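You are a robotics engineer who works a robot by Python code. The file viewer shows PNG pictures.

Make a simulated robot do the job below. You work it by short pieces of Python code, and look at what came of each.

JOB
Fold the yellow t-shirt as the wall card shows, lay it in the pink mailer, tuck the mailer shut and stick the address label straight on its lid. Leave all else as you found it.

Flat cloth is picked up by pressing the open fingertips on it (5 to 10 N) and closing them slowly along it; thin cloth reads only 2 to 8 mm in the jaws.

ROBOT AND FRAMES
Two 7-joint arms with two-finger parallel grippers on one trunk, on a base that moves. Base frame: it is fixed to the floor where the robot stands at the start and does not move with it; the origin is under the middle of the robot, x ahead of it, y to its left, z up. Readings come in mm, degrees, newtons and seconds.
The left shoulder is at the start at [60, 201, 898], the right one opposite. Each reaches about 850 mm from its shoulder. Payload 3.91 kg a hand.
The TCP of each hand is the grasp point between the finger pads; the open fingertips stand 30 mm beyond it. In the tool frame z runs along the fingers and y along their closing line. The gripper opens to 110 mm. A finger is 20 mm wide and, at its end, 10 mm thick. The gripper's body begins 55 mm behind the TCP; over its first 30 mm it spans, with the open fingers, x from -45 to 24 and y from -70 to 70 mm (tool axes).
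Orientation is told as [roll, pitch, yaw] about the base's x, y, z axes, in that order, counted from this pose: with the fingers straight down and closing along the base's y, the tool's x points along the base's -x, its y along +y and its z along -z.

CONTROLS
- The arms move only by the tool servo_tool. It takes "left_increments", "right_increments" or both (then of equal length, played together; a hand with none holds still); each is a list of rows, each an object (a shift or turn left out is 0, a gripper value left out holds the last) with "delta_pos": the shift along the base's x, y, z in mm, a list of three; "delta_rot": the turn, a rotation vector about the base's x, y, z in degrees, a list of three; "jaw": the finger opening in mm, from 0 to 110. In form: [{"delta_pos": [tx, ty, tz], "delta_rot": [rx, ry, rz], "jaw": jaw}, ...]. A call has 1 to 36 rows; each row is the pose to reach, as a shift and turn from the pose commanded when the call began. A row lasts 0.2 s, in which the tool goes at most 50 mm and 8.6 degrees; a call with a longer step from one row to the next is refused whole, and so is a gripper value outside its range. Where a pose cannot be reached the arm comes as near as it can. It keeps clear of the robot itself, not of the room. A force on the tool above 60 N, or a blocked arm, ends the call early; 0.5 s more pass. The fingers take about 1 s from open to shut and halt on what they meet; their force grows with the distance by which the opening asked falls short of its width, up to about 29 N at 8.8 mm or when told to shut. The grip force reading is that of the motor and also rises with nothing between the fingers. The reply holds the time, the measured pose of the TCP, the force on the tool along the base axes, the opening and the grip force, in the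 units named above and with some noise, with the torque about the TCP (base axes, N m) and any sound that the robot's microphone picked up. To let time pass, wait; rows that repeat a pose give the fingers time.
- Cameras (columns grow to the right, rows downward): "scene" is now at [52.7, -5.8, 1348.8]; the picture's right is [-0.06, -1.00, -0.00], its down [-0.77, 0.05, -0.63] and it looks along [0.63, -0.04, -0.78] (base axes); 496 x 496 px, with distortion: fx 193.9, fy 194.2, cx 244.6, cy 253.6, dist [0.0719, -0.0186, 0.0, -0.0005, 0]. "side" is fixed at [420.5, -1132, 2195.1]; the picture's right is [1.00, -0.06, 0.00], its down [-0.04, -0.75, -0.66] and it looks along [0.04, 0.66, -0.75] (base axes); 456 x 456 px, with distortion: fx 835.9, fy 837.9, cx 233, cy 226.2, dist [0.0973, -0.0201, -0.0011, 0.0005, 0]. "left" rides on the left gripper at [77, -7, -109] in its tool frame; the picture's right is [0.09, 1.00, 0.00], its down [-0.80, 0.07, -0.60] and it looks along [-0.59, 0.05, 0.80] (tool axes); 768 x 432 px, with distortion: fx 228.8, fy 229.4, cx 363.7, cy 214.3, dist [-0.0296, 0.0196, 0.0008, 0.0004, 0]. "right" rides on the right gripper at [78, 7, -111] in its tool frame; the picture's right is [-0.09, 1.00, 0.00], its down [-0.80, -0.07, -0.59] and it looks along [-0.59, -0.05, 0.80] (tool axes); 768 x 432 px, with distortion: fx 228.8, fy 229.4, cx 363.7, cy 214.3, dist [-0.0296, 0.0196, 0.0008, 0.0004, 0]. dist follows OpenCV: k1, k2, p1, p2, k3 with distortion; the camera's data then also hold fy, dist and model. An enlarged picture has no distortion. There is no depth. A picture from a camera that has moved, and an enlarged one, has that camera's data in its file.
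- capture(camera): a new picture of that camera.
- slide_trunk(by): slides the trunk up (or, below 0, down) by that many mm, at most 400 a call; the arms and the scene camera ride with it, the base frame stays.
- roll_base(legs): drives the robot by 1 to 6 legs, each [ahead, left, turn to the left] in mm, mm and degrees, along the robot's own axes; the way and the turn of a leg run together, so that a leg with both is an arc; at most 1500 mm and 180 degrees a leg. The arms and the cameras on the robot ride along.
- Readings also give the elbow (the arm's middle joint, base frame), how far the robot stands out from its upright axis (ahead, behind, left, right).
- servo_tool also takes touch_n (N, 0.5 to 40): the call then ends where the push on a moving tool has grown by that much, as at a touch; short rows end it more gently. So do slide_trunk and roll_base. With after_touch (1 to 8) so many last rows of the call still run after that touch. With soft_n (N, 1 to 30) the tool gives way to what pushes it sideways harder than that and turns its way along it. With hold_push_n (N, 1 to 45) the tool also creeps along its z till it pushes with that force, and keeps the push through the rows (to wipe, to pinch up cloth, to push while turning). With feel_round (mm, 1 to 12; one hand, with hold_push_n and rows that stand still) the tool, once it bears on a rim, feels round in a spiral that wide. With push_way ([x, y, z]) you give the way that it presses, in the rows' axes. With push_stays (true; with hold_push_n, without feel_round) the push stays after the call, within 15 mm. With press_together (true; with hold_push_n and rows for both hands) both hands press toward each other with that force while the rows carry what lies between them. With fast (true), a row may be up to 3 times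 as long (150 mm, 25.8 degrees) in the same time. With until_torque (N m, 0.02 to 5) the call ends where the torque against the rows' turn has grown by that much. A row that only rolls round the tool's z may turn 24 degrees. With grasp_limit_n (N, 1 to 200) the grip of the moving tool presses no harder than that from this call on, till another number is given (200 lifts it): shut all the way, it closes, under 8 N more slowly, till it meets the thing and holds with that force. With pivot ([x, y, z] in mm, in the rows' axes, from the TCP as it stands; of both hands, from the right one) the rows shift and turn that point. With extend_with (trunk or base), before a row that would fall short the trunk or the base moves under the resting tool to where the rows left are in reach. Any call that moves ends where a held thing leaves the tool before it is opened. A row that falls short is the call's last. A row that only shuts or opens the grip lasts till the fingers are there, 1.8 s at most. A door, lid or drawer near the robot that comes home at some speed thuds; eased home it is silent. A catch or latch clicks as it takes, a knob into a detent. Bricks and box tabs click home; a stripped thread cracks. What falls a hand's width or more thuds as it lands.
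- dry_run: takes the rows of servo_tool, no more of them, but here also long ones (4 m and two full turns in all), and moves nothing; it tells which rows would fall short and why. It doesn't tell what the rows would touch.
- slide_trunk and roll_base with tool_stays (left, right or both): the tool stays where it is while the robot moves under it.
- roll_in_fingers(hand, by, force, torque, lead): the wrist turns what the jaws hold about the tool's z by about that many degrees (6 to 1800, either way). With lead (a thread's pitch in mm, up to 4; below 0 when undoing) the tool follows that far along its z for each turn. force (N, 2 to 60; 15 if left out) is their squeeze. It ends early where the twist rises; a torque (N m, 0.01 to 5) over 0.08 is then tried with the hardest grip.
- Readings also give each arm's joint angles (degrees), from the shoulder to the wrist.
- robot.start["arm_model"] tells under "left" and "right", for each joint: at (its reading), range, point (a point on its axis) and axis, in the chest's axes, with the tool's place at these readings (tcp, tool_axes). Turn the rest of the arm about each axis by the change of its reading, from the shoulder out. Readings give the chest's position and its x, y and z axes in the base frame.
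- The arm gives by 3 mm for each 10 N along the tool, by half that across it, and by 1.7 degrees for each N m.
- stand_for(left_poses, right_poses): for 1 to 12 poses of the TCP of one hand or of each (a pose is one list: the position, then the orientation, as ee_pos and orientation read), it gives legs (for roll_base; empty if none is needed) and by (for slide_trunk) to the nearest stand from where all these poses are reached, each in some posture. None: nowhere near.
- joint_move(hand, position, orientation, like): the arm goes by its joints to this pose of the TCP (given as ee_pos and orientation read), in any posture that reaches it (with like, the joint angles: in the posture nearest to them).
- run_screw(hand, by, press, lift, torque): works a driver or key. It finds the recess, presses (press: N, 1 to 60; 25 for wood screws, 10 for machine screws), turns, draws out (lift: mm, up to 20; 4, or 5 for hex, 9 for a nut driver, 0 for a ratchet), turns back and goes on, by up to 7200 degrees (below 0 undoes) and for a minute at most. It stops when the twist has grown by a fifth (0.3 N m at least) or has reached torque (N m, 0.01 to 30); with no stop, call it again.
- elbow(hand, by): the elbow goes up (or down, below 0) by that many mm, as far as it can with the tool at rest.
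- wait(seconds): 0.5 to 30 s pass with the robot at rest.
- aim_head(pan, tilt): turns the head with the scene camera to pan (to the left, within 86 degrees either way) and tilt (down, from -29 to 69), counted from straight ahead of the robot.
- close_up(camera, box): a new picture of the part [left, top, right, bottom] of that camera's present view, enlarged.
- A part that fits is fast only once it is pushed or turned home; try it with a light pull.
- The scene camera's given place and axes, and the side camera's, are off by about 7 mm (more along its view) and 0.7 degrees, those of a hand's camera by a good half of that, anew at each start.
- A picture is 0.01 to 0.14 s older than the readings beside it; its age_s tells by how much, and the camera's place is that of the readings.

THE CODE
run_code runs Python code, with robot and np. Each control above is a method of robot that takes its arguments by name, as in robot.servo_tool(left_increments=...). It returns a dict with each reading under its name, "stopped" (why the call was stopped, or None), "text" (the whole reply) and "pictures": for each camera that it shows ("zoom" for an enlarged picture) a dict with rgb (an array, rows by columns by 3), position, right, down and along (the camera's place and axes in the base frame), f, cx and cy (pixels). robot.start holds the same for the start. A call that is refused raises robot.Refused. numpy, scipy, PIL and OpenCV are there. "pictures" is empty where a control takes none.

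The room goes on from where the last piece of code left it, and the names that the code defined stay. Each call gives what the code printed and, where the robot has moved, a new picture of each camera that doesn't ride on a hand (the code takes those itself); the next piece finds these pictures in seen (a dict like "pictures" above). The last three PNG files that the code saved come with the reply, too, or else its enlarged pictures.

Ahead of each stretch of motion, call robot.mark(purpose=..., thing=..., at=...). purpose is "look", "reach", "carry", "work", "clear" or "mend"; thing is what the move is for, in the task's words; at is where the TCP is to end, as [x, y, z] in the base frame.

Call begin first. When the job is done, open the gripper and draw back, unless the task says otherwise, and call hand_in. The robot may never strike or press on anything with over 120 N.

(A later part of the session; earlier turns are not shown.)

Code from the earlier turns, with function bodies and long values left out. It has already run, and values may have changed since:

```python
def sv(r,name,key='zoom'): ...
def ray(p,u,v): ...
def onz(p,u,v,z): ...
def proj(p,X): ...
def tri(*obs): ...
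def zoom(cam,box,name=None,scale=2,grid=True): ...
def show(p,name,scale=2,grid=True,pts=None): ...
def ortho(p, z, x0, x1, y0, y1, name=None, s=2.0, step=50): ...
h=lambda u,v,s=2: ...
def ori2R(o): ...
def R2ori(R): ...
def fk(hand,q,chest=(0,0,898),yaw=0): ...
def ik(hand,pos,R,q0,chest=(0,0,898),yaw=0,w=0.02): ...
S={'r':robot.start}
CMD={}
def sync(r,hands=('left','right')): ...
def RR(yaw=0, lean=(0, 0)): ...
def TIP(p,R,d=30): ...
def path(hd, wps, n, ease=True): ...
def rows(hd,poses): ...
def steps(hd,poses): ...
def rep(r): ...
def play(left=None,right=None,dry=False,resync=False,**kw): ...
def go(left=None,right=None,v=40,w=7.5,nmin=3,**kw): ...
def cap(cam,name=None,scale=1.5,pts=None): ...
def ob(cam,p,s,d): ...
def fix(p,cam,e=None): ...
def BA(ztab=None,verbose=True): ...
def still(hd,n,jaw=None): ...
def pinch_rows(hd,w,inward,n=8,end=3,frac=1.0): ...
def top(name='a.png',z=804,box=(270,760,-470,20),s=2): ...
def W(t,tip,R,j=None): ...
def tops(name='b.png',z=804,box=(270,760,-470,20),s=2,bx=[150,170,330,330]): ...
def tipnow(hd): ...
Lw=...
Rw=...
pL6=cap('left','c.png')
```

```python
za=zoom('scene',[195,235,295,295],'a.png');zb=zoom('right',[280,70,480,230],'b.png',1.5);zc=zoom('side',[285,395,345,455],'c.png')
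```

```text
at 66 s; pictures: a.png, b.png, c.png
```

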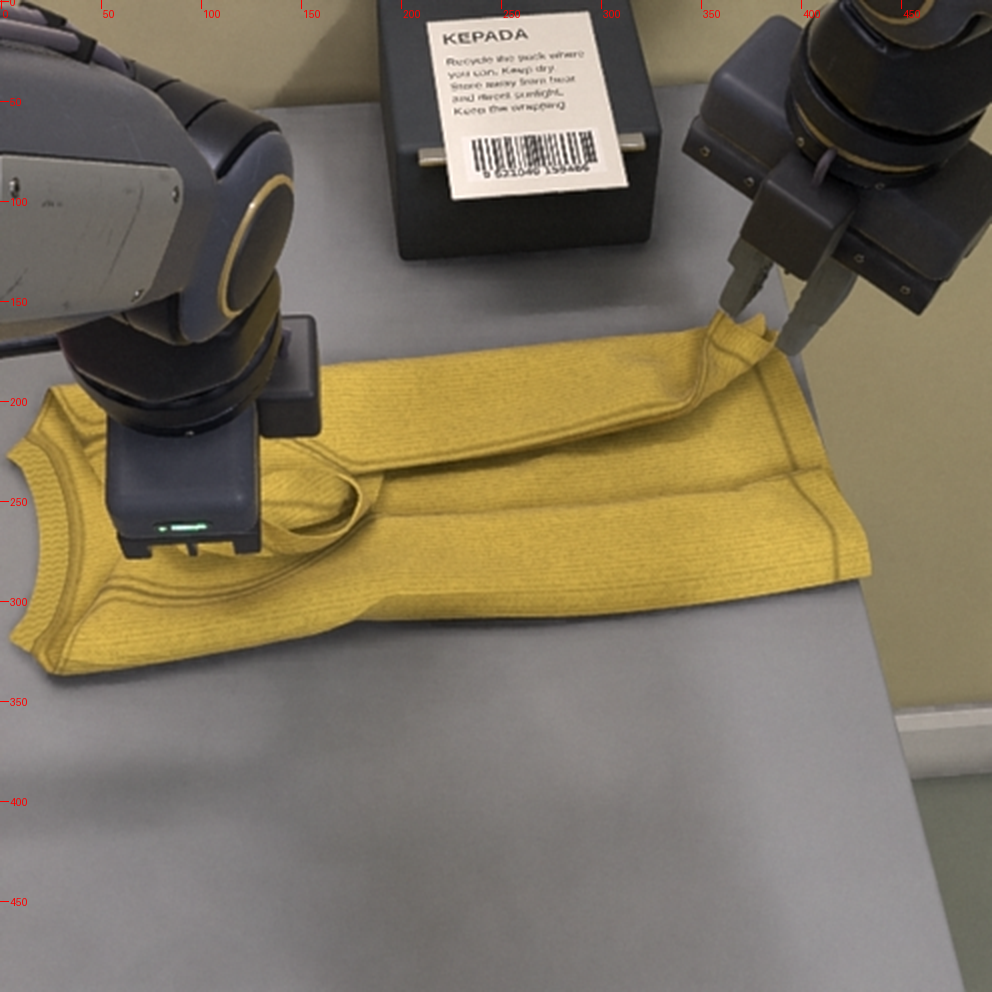

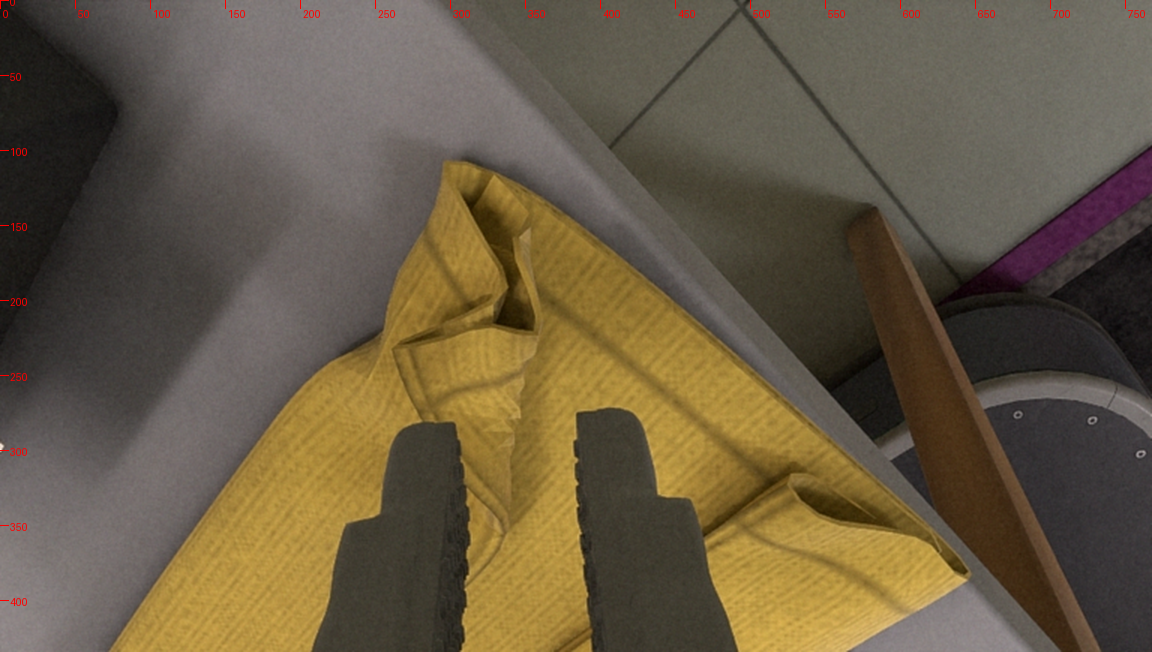

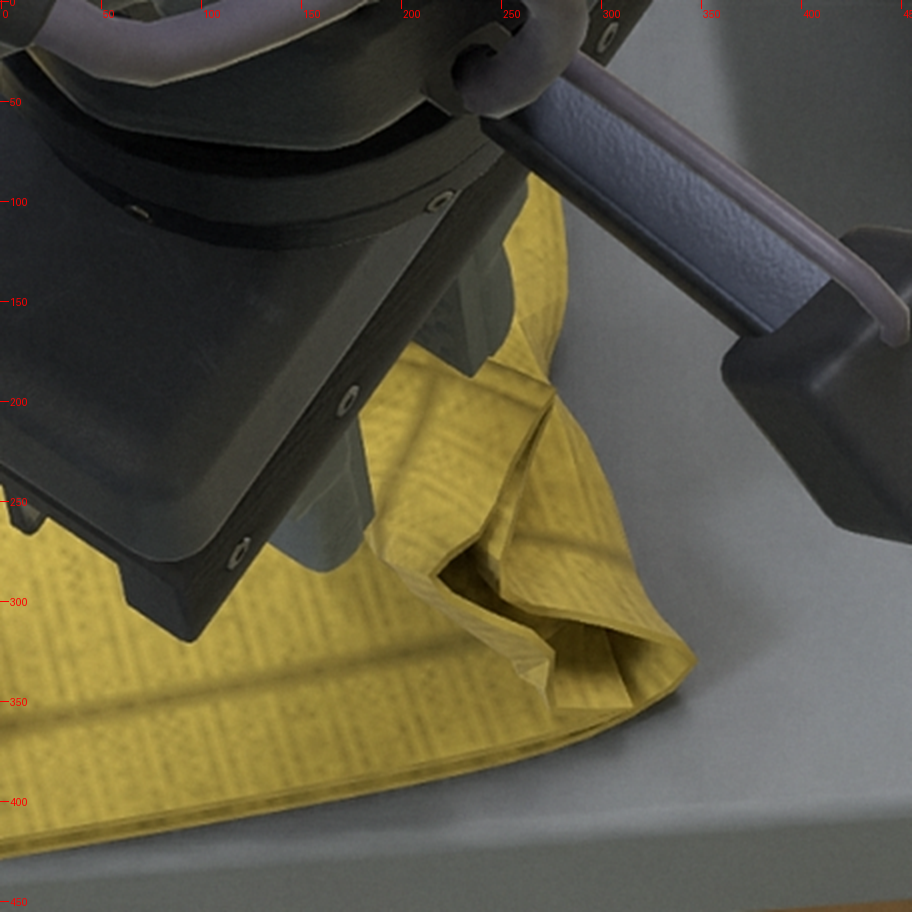

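```python
fa,fb,fc=fix(za,'scene'),fix(zb,'right'),fix(zc,'side')
print('tip',tri((fb,*h(394,347,1.5)),(fc,*h(553,397)),(fa,*h(720,308))))
print('hem fold',tri((fb,*h(446,160,1.5)),(fc,*h(695,660))))
print('root hem',tri((fb,*h(536,331,1.5)),(fc,*h(438,577))))
print('root side',tri((fb,*h(505,532,1.5)),(fa,*h(697,400))))
print('near hem corner',tri((fb,*h(793,474,1.5)),(fa,*h(820,467))),tri((fb,*h(969,575,1.5)),(fa,*h(870,573))))
zd=zoom('side',[235,300,305,370],'a.png');ze=zoom('left',[300,100,440,240],'b.png',1.5)
ortho(fix(pL6,'left'),815,440,640,-300,-80,'c.png',s=4,step=20)
```

```text
tip (array([ 616.1, -405.8,  830.4]), [0.1, 0.5, 0.4])
hem fold (array([ 631.6, -429.3,  807.2]), [0.1, 0.1])
root hem (array([ 599.8, -426.7,  826.8]), [0.1, 0.1])
root side (array([ 571.7, -389. ,  823.8]), [0.7, 0.7])
near hem corner (array([ 540.2, -439.2,  812.8]), [0.5, 0.5]) (array([ 491.4, -451.5,  804.8]), [0.3, 0.3])
at 66 s; pictures: a.png, b.png, c.png
```

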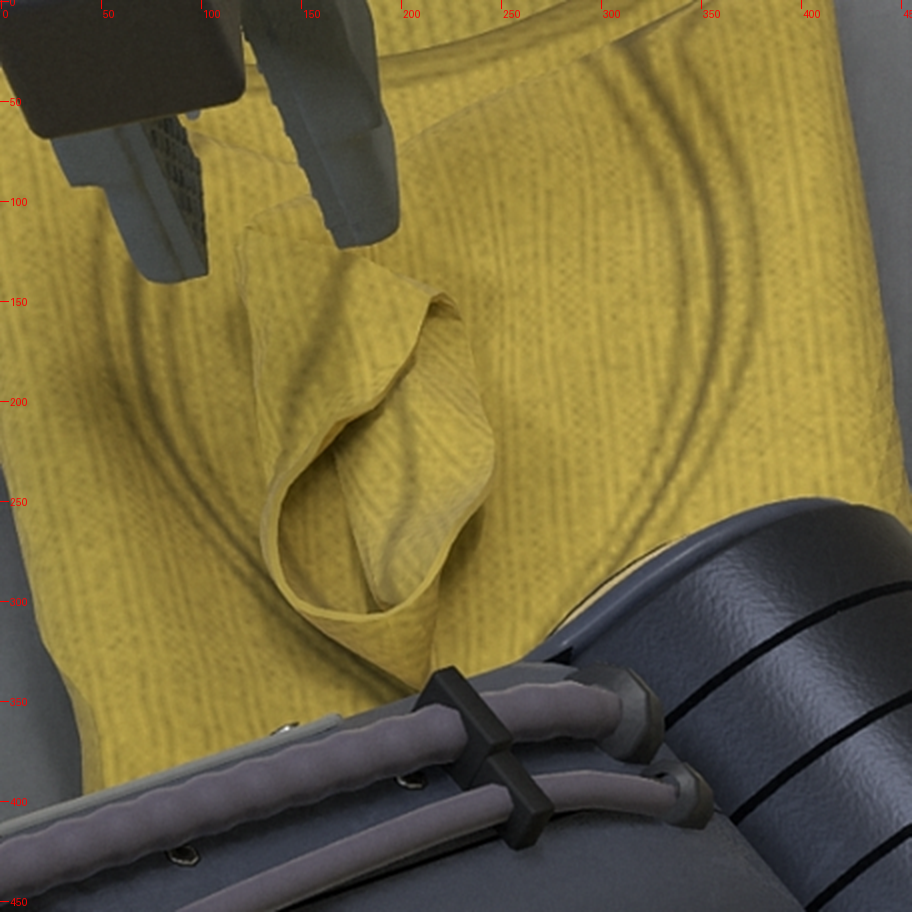

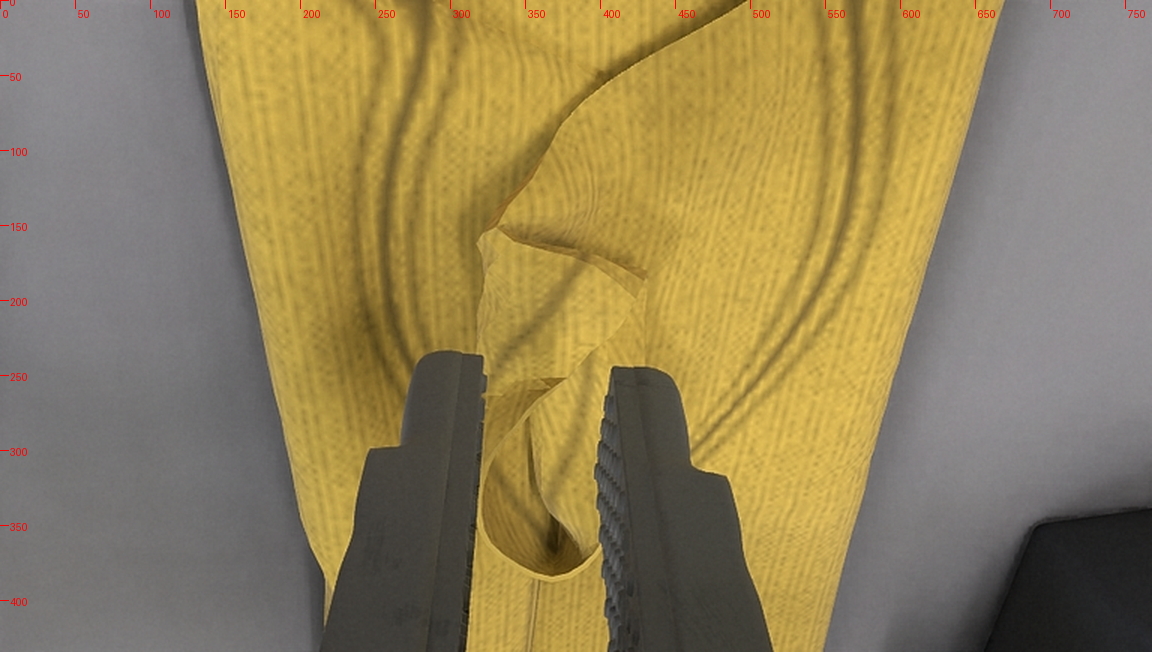

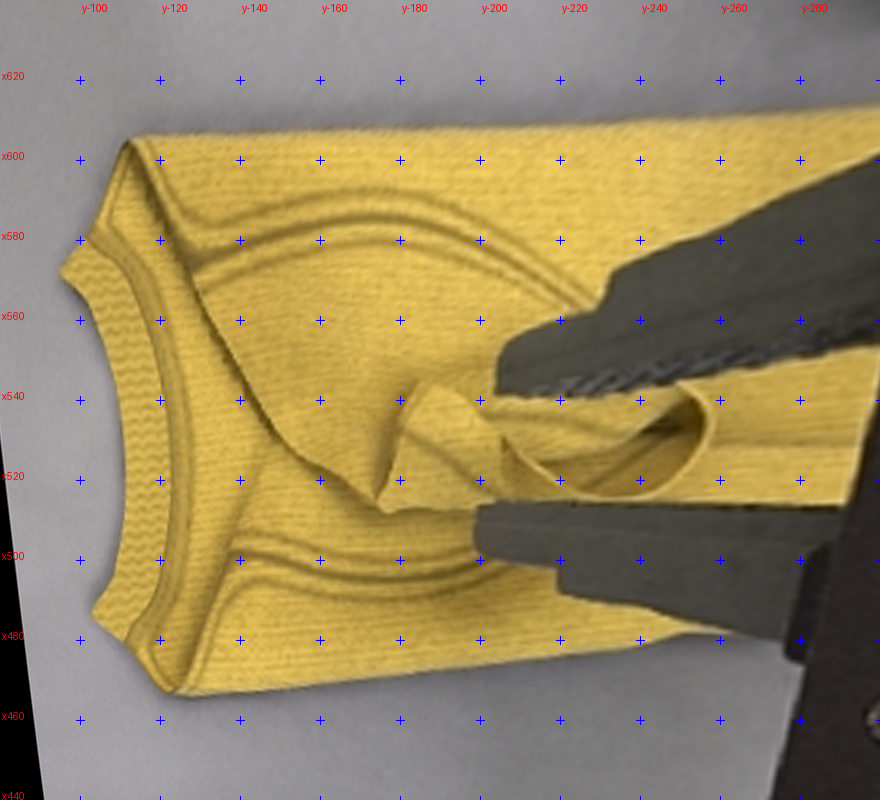

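```python
sync(S['r'])
robot.mark(purpose='work',thing='smooth the far sleeve tip and hem corner of the yellow t-shirt flat',at=[530,-194,836])
r=go([W(.6,[562,-191,850],RR(-90,(-2,0)),0),W(1,[568,-191,812],RR(-88),0)],[W(.6,[628,-394,850],RR(139,(-1,-1)),0),W(1,[632,-391,815],RR(135),0)],v=16)
r=play(still('left',3),None,hold_push_n=3)
zoom('left',[270,100,450,240],'a.png',1.3);zoom('right',[270,100,450,240],'b.png',1.3)
```

```text
t 68.0 stopped: None
  left ee_pos=[567.3, -191.1, 841.6] orientation=[-0.1, 0.2, -87.8] contact_force=[0.1, 0.4, 0.2] finger_gap=0.0 grasp_force=23.4 elbow=[327.0, -140.0, 1234.0]
  right ee_pos=[632.2, -391.0, 845.4] orientation=[0.1, -0.2, 135.0] contact_force=[0.4, -0.3, 0.3] finger_gap=0.0 grasp_force=19.7 elbow=[374.0, -561.0, 1149.0]
  | left joints allow a turn about the tool's z of: [120.0, -280.0]
  | right joints allow a turn about the tool's z of: [310.0, -70.0]
t 68.9 stopped: None
  left ee_pos=[567.7, -191.8, 838.3] orientation=[-0.1, 0.2, -87.8] contact_force=[0.0, 0.4, 0.9] finger_gap=0.0 grasp_force=22.8 elbow=[328.0, -141.0, 1232.0]
  right ee_pos=[632.2, -391.1, 845.4] orientation=[0.1, -0.2, 135.1] contact_force=[0.2, -0.3, 0.3] finger_gap=0.0 grasp_force=19.9 elbow=[374.0, -561.0, 1149.0]
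  | left joints allow a turn about the tool's z of: [120.0, -280.0]
at 69 s; pictures: scene, side, a.png, b.png
```

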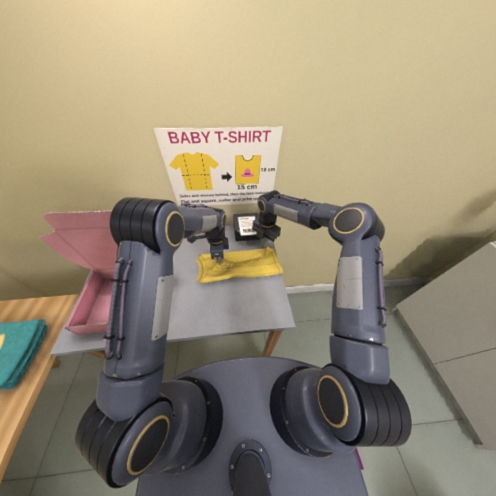

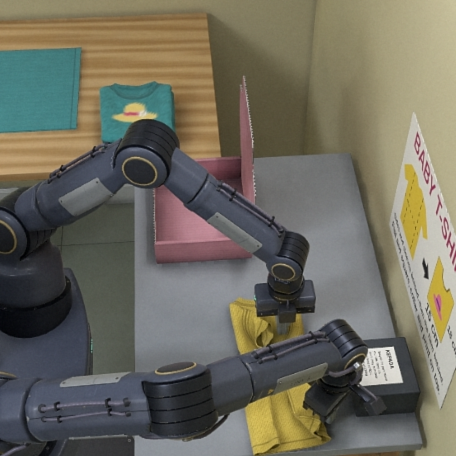

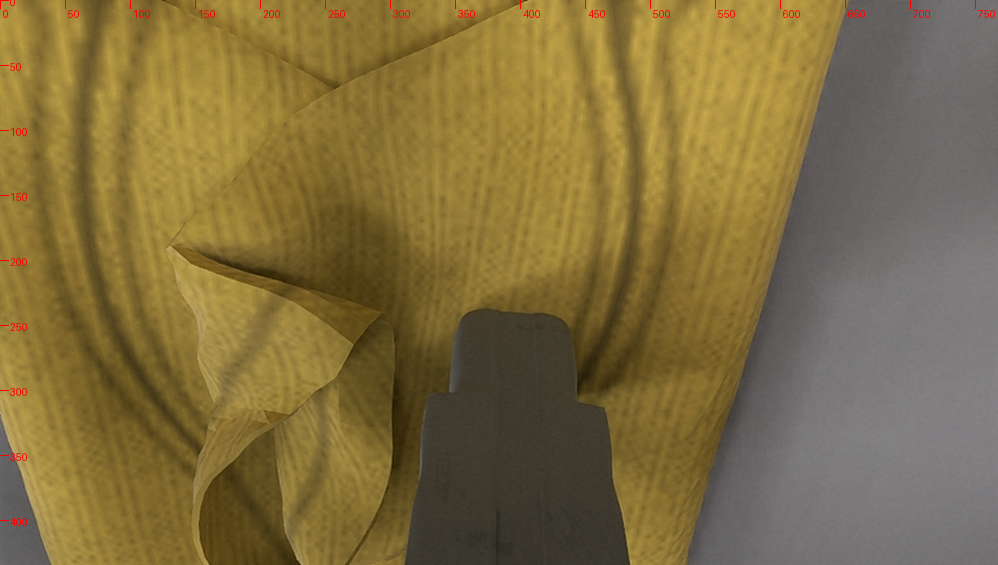

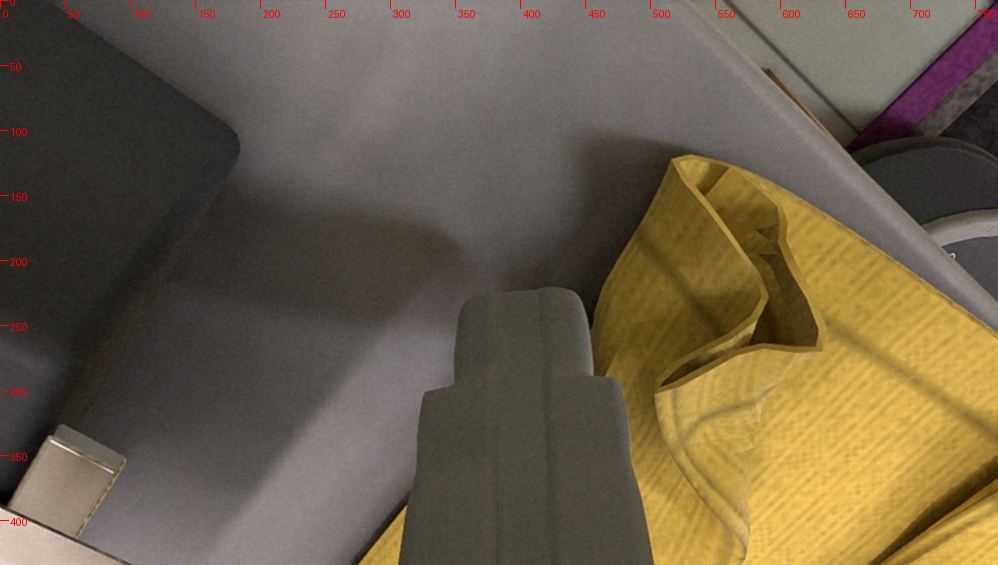

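```python
p,R=CMD['left'];d=-np.array([np.cos(np.radians(2)),np.sin(np.radians(2)),0])
ps=[(p+d*np.clip((i-2)/10,0,1)*37,R,None if i==0 else 74*np.clip((i-1)/10,0,1)) for i in range(1,13)]
r=play(ps,None,hold_push_n=3.5,push_stays=True)
zoom('left',[240,90,480,250],'a.png',1.3)
r=go(None,[W(.25,[617,-402,811],RR(135)),W(.5,[602,-413,809],RR(135)),W(.85,[578,-432,808],RR(135)),W(1,[568,-440,812],RR(135))],nmin=10)
zoom('right',[240,70,480,250],'b.png',1.3);sc6=tops('c.png',z=808,bx=[180,210,300,300],box=(400,700,-470,-60),s=2.5)
```

```text
t 72.0 stopped: None
  left ee_pos=[530.9, -192.7, 837.0] orientation=[0.1, -0.2, -87.8] contact_force=[1.2, 0.4, 3.1] finger_gap=73.7 grasp_force=0.1 elbow=[311.0, -138.0, 1252.0]
  right ee_pos=[632.2, -391.0, 845.4] orientation=[0.1, -0.2, 135.1] contact_force=[0.3, -0.3, 0.3] finger_gap=0.0 grasp_force=20.1 elbow=[374.0, -561.0, 1149.0]
  | left joints allow a turn about the tool's z of: [130.0, -290.0]
t 74.5 stopped: None
  left ee_pos=[530.6, -192.4, 836.9] orientation=[0.1, -0.2, -87.8] contact_force=[0.9, -0.1, 3.3] finger_gap=73.7 grasp_force=0.1 elbow=[310.0, -137.0, 1252.0]
  right ee_pos=[567.8, -440.4, 842.1] orientation=[0.0, -0.1, 135.0] contact_force=[0.1, -0.3, 0.1] finger_gap=0.0 grasp_force=20.3 elbow=[335.0, -615.9, 1187.0]
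  | right joints allow a turn about the tool's z of: [340.0, -80.0]
at 75 s; pictures: scene, side, a.png, b.png, c.png
```

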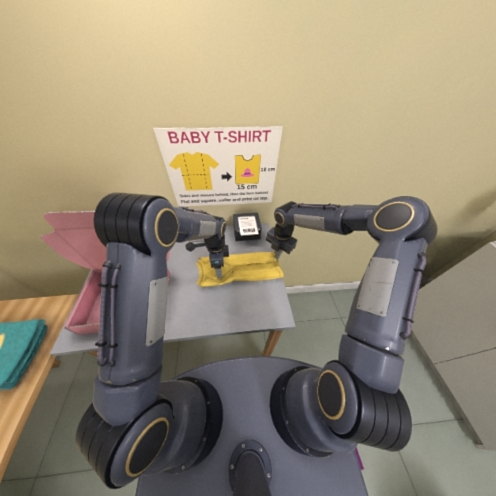

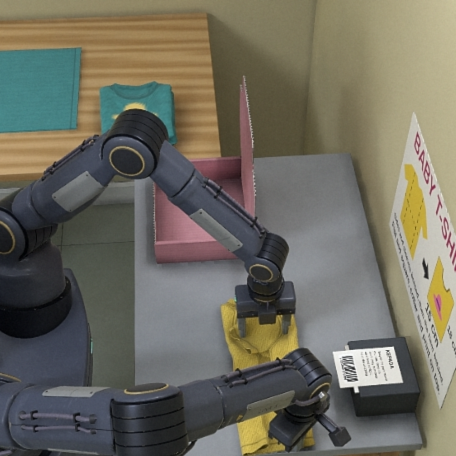

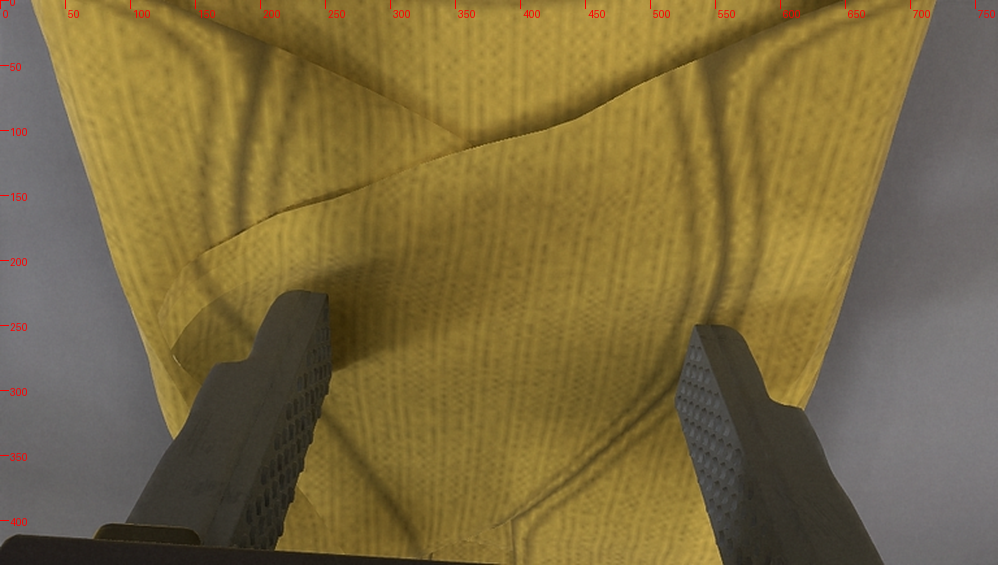

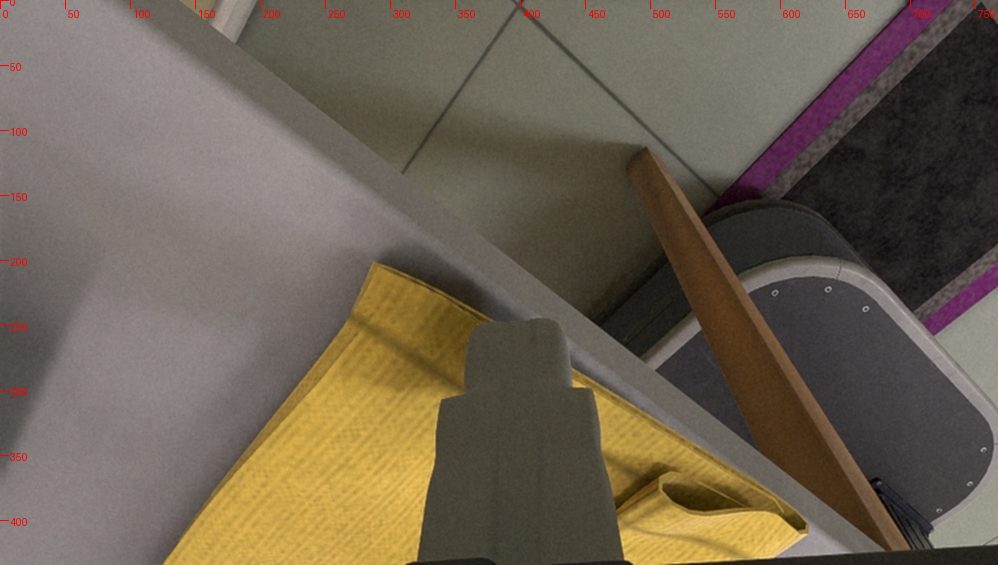

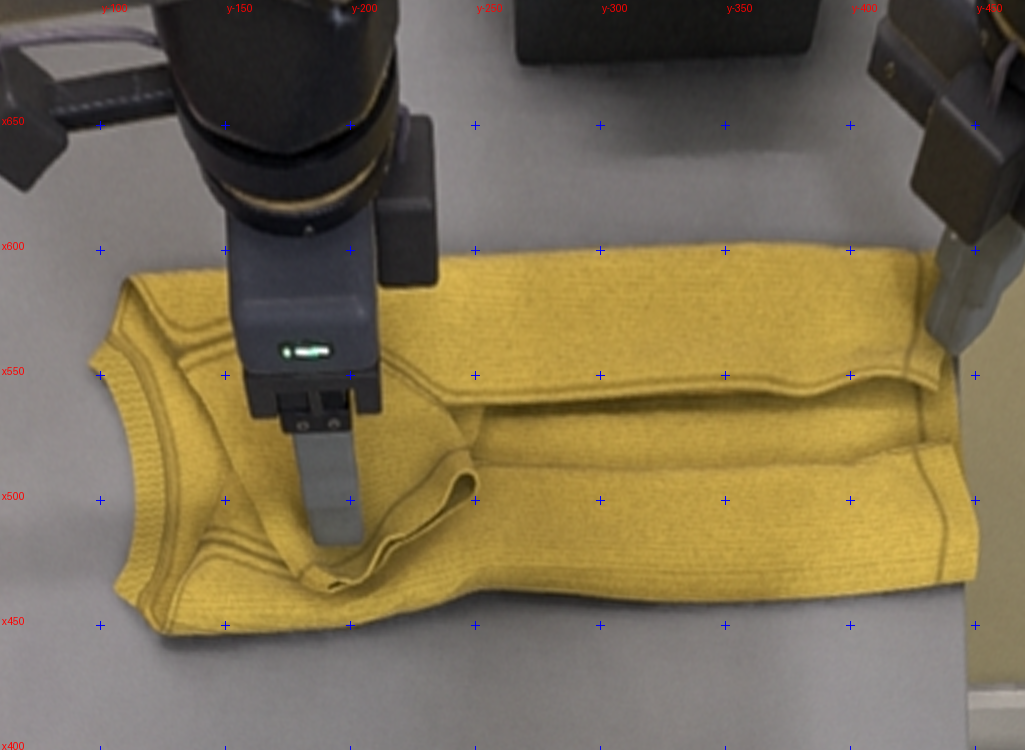

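```python
sync(S['r']);CMD['left'][0][2]-=1.5
RL=RR(4,(-13,0));RRt=RR(184,(10,0))
Lw=[W(.2,[528,-200,838],RR(-80,(-1,0)),70),W(.65,[495,-340,858],RR(-28,(-9,0)),50),W(1,[487,-417,828],RL,40)]
Rw=[W(.25,[570,-438,835],RR(145,(2,0)),8),W(.65,[580,-418,842],RR(172,(8,0)),32),W(1,[583,-407,830],RRt,40)]
go(Lw,Rw,dry=True,v=30)
seqL=[(w[1],w[2],None) for w in Lw]+[(TIP(p,R),R,None) for p,R in[([487,-417,804],RL),([486,-399,804],RL),([482,-350,870],RR(4,(-13,3))),([478,-290,900],RR(4,(-13,8))),([473,-220,870],RR(4,(-13,14))),([470,-185,825],RR(4,(-13,18)))]]
seqR=[(w[1],w[2],None) for w in Rw]+[(TIP(p,R),R,None) for p,R in[([583,-407,804],RRt),([582,-389,804],RRt),([578,-342,870],RR(184,(10,3))),([574,-283,900],RR(184,(10,8))),([569,-213,870],RR(184,(10,14))),([566,-178,825],RR(184,(10,18)))]]
r=play(seqL,seqR,dry=True)
```

```text
rows 20
left max step 25.2 mm 7.2 deg
right max step 4.7 mm 4.2 deg
every row is in reach
left max step 146.2 mm 52.6 deg
right max step 82.0 mm 27.6 deg
right hand would fall short: row 9 (row 9: joint 4 at its end (1 is at the shoulder); short by 10.0 mm and 1.0 degrees; no clear posture reaches the last pose from here; it does with the base 200.0 mm ahead and 0.0 to the left; with extend_with the robot looks for a place from which the rows are in reach)
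at 75 s; pictures: scene, side
```

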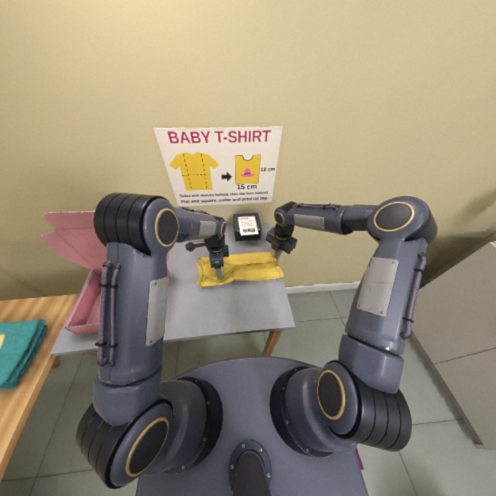

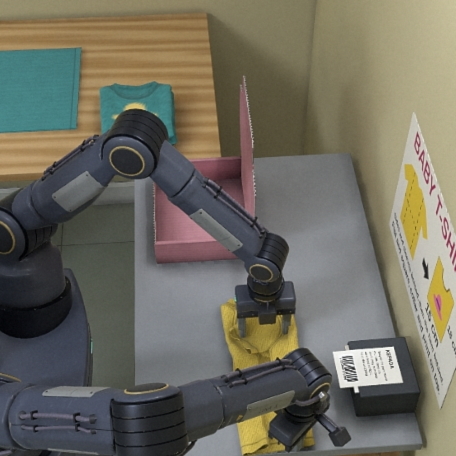

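```python
robot.mark(purpose='reach',thing='hem of the yellow t-shirt',at=[480,-417,857])
r=go(Lw,Rw,v=30)
pL8=cap('left','a.png');pR8=cap('right','b.png');sc6=tops('c.png',z=808,bx=[180,210,300,300],box=(400,700,-470,-60),s=2.5)
```

```text
t 79.5 stopped: None
  left ee_pos=[479.7, -417.1, 857.3] orientation=[-1.3, -12.9, 3.9] contact_force=[0.0, 0.3, -0.1] finger_gap=40.2 grasp_force=0.0 elbow=[196.0, -325.0, 1222.0]
  right ee_pos=[588.2, -406.5, 859.7] orientation=[-0.7, -10.0, -175.9] contact_force=[0.6, -0.4, 0.7] finger_gap=40.2 grasp_force=0.1 elbow=[368.0, -590.0, 1144.0]
  | left joints allow a turn about the tool's z of: [250.0, -160.0]
  | right joints allow a turn about the tool's z of: [320.0, -20.0]
at 80 s; pictures: scene, side, a.png, b.png, c.png
```

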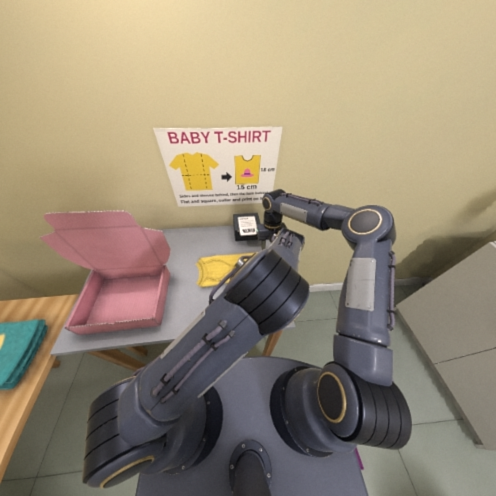

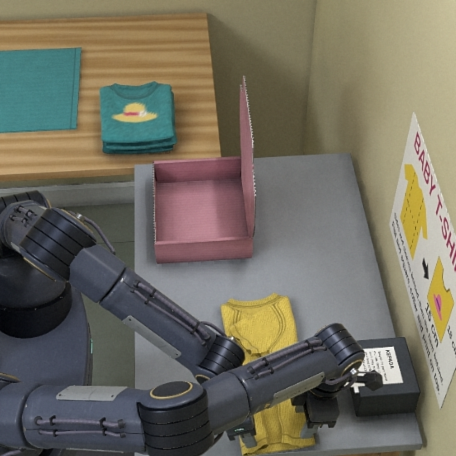

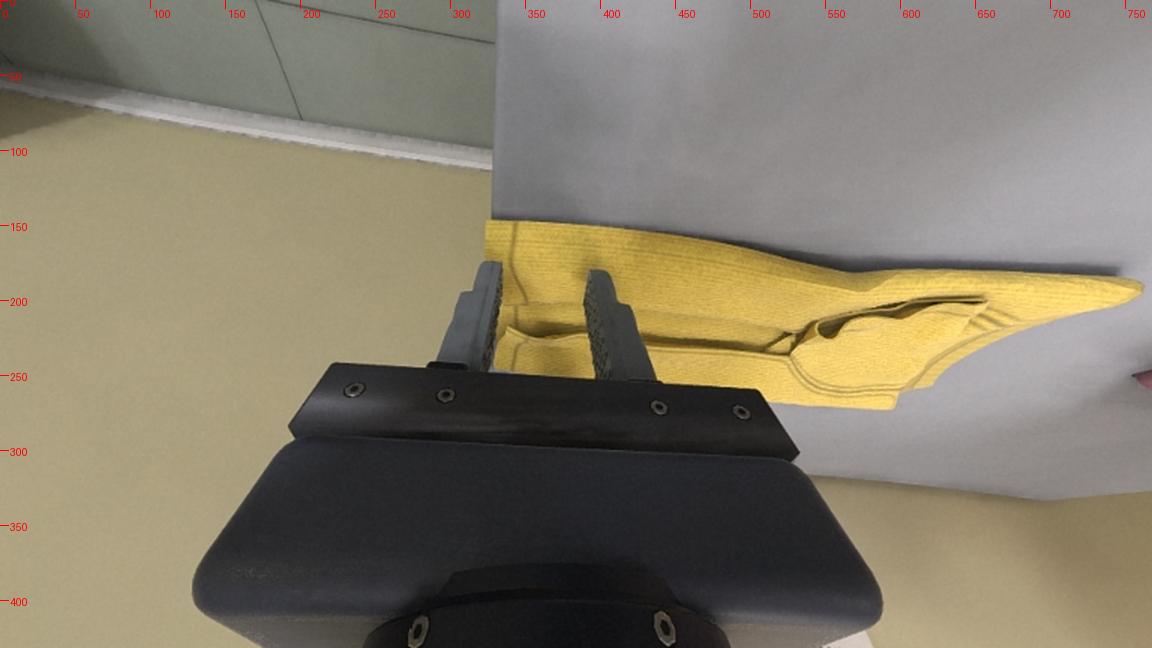

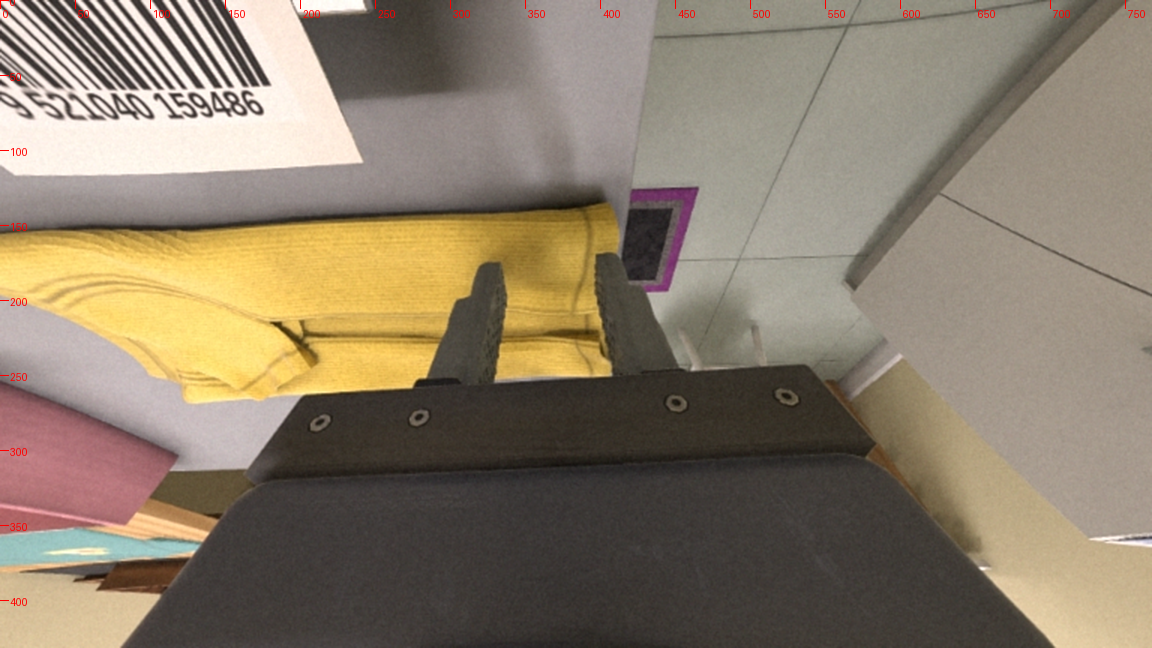

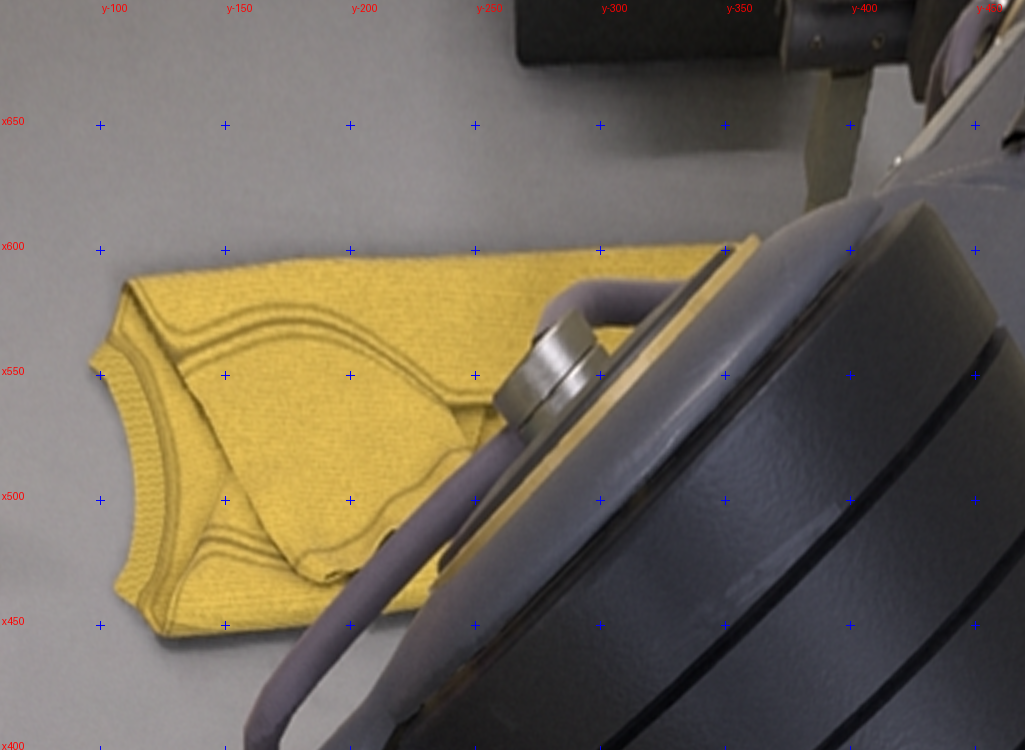

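```python
ortho(fix(pL8,'left'),807,430,640,-480,-80,'a.png',s=2.6,step=20);ortho(fix(pR8,'right'),807,430,640,-480,-80,'b.png',s=2.6,step=20)
fl,fr=fix(pL8,'left'),fix(pR8,'right')
print('edge L',onz(fl,*h(494,100,1.5),801),onz(fl,*h(492,210,1.5),801),'edge R',onz(fr,*h(632,190,1.5),801),onz(fr,*h(655,20,1.5),801))
print('far panel corner',tri((fl,*h(509,326,1.5)),(fr,*h(615,312,1.5))))
```

```text
edge L [ 419.2 -448.9  801. ] [ 467.7 -447.8  801. ] edge R [ 609.9 -445.6  801. ] [ 668.5 -443.5  801. ]
far panel corner (array([ 543.4, -438.6,  812.5]), [6.2, 6.2])
at 80 s; pictures: a.png, b.png
```

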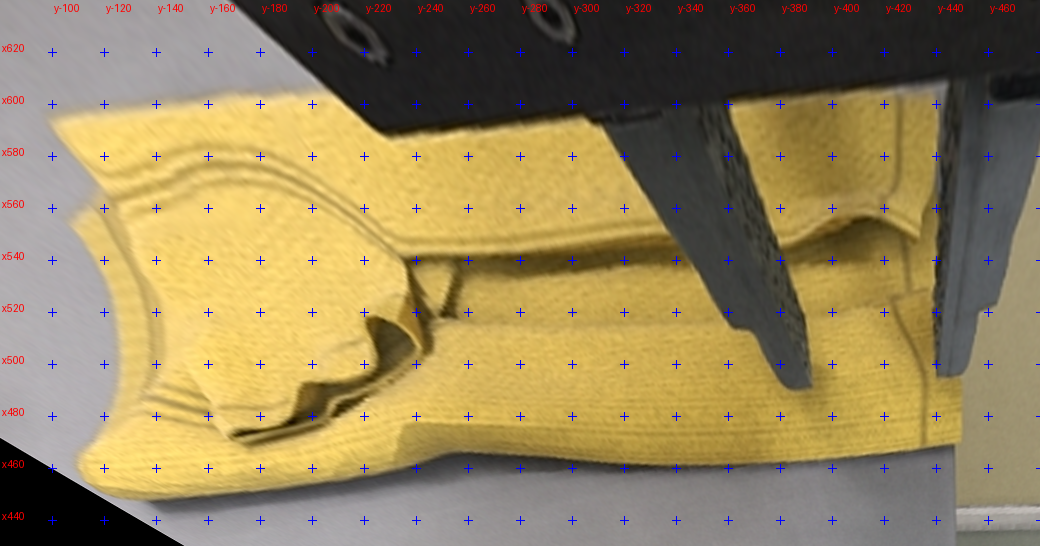

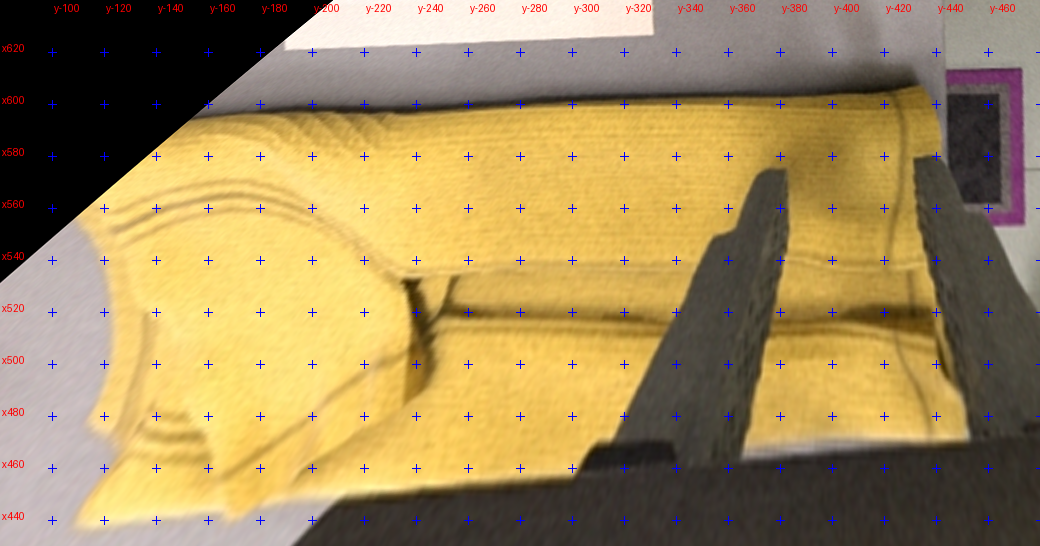

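```python
sync(S['r'])
r=go([W(1,[490,-417,814],RL,40)],[W(1,[584,-407,814],RRt,40)])
r=play(still('left',5),still('right',5),hold_push_n=8)
zoom('left',[270,100,450,240],'a.png',1.3);zoom('right',[270,100,450,240],'b.png',1.3)
```

```text
t 80.7 stopped: None
  left ee_pos=[483.6, -416.6, 843.6] orientation=[-0.8, -13.0, 4.3] contact_force=[0.1, 0.2, 0.2] finger_gap=40.2 grasp_force=0.0 elbow=[201.0, -330.0, 1213.0]
  right ee_pos=[589.1, -407.7, 843.6] orientation=[-0.7, -10.0, -175.9] contact_force=[0.2, -0.6, 0.7] finger_gap=40.2 grasp_force=0.0 elbow=[371.0, -590.0, 1136.0]
  | left joints allow a turn about the tool's z of: [250.0, -160.0]
  | right joints allow a turn about the tool's z of: [320.0, -20.0]
t 82.0 stopped: None
  left ee_pos=[485.5, -417.1, 835.6] orientation=[-0.8, -13.0, 4.3] contact_force=[-1.0, 0.2, 7.6] finger_gap=40.2 grasp_force=0.0 elbow=[205.0, -332.0, 1207.0]
  right ee_pos=[587.5, -406.9, 835.3] orientation=[-0.5, -9.7, -176.0] contact_force=[1.6, -1.0, 7.3] finger_gap=40.2 grasp_force=0.0 elbow=[373.0, -590.0, 1133.0]
  | left joints allow a turn about the tool's z of: [250.0, -160.0]
  | right joints allow a turn about the tool's z of: [310.0, -20.0]
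at 82 s; pictures: scene, side, a.png, b.png
```

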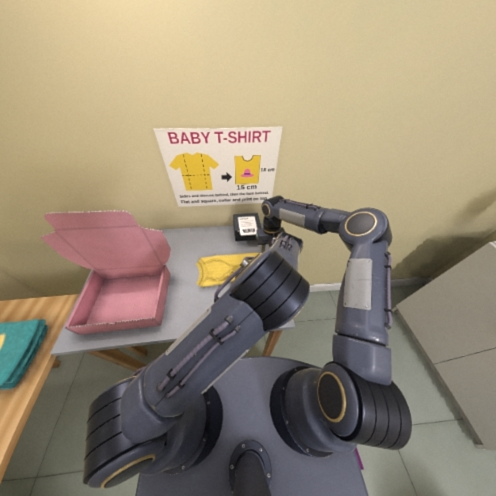

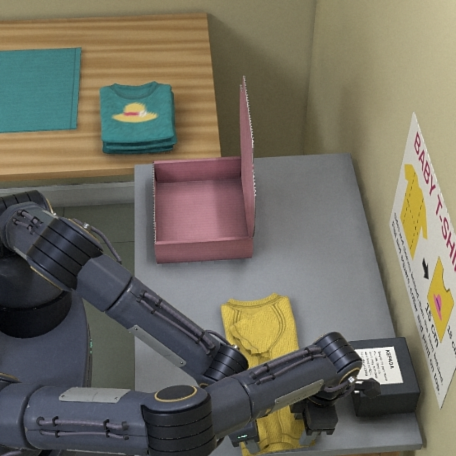

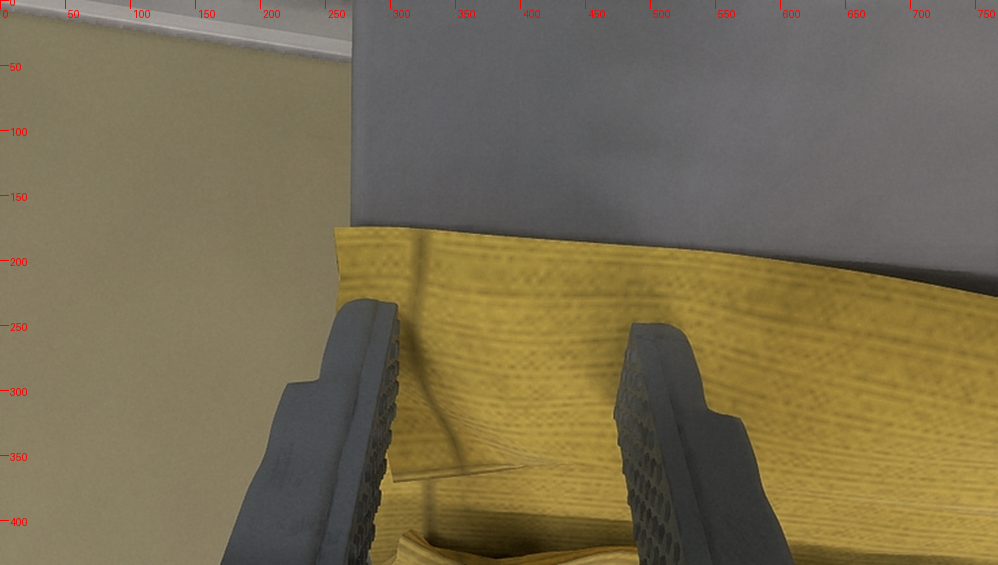

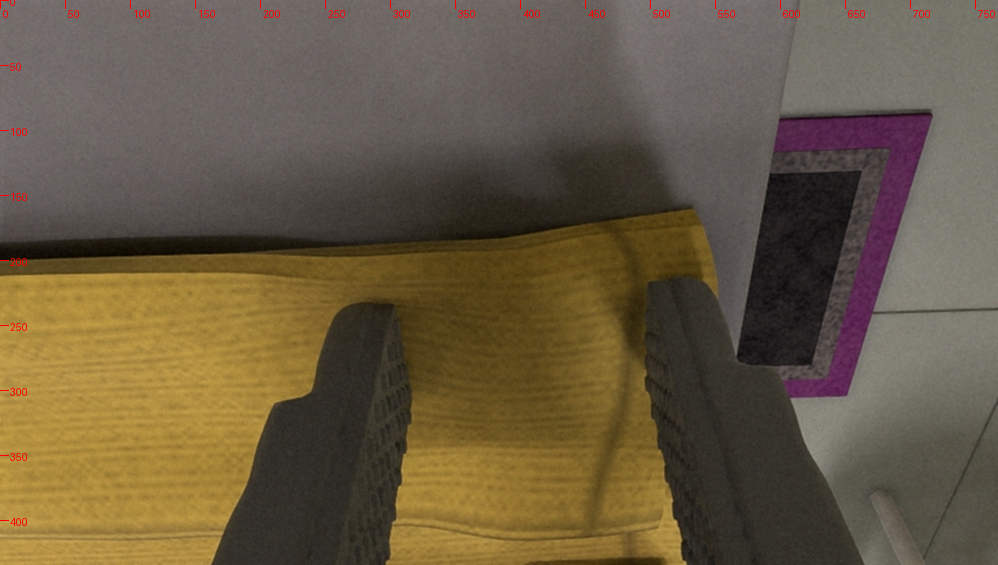

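```python
robot.mark(purpose='work',thing='pinch the hem of the yellow t-shirt',at=[484,-400,836])
r=play(pinch_rows('left',40,(-.07,1),n=11,end=2),pinch_rows('right',40,(-.07,1),n=11,end=2),hold_push_n=8)
zoom('left',[270,100,450,240],'a.png',1.3);zoom('right',[270,100,450,240],'b.png',1.3);zoom('side',[210,280,340,456],'c.png')
```

```text
t 85.4 stopped: None
  left ee_pos=[485.5, -400.3, 835.7] orientation=[-1.3, -12.9, 4.2] contact_force=[-0.4, -0.7, 9.4] finger_gap=7.4 grasp_force=13.4 elbow=[209.0, -322.0, 1217.0]
  right ee_pos=[586.7, -389.9, 835.1] orientation=[-0.2, -9.7, -176.3] contact_force=[-0.3, -2.3, 8.6] finger_gap=7.8 grasp_force=14.4 elbow=[376.0, -578.0, 1133.0]
  | left joints allow a turn about the tool's z of: [250.0, -160.0]
  | right joints allow a turn about the tool's z of: [300.0, -20.0]
at 85 s; pictures: scene, side, a.png, b.png, c.png
```

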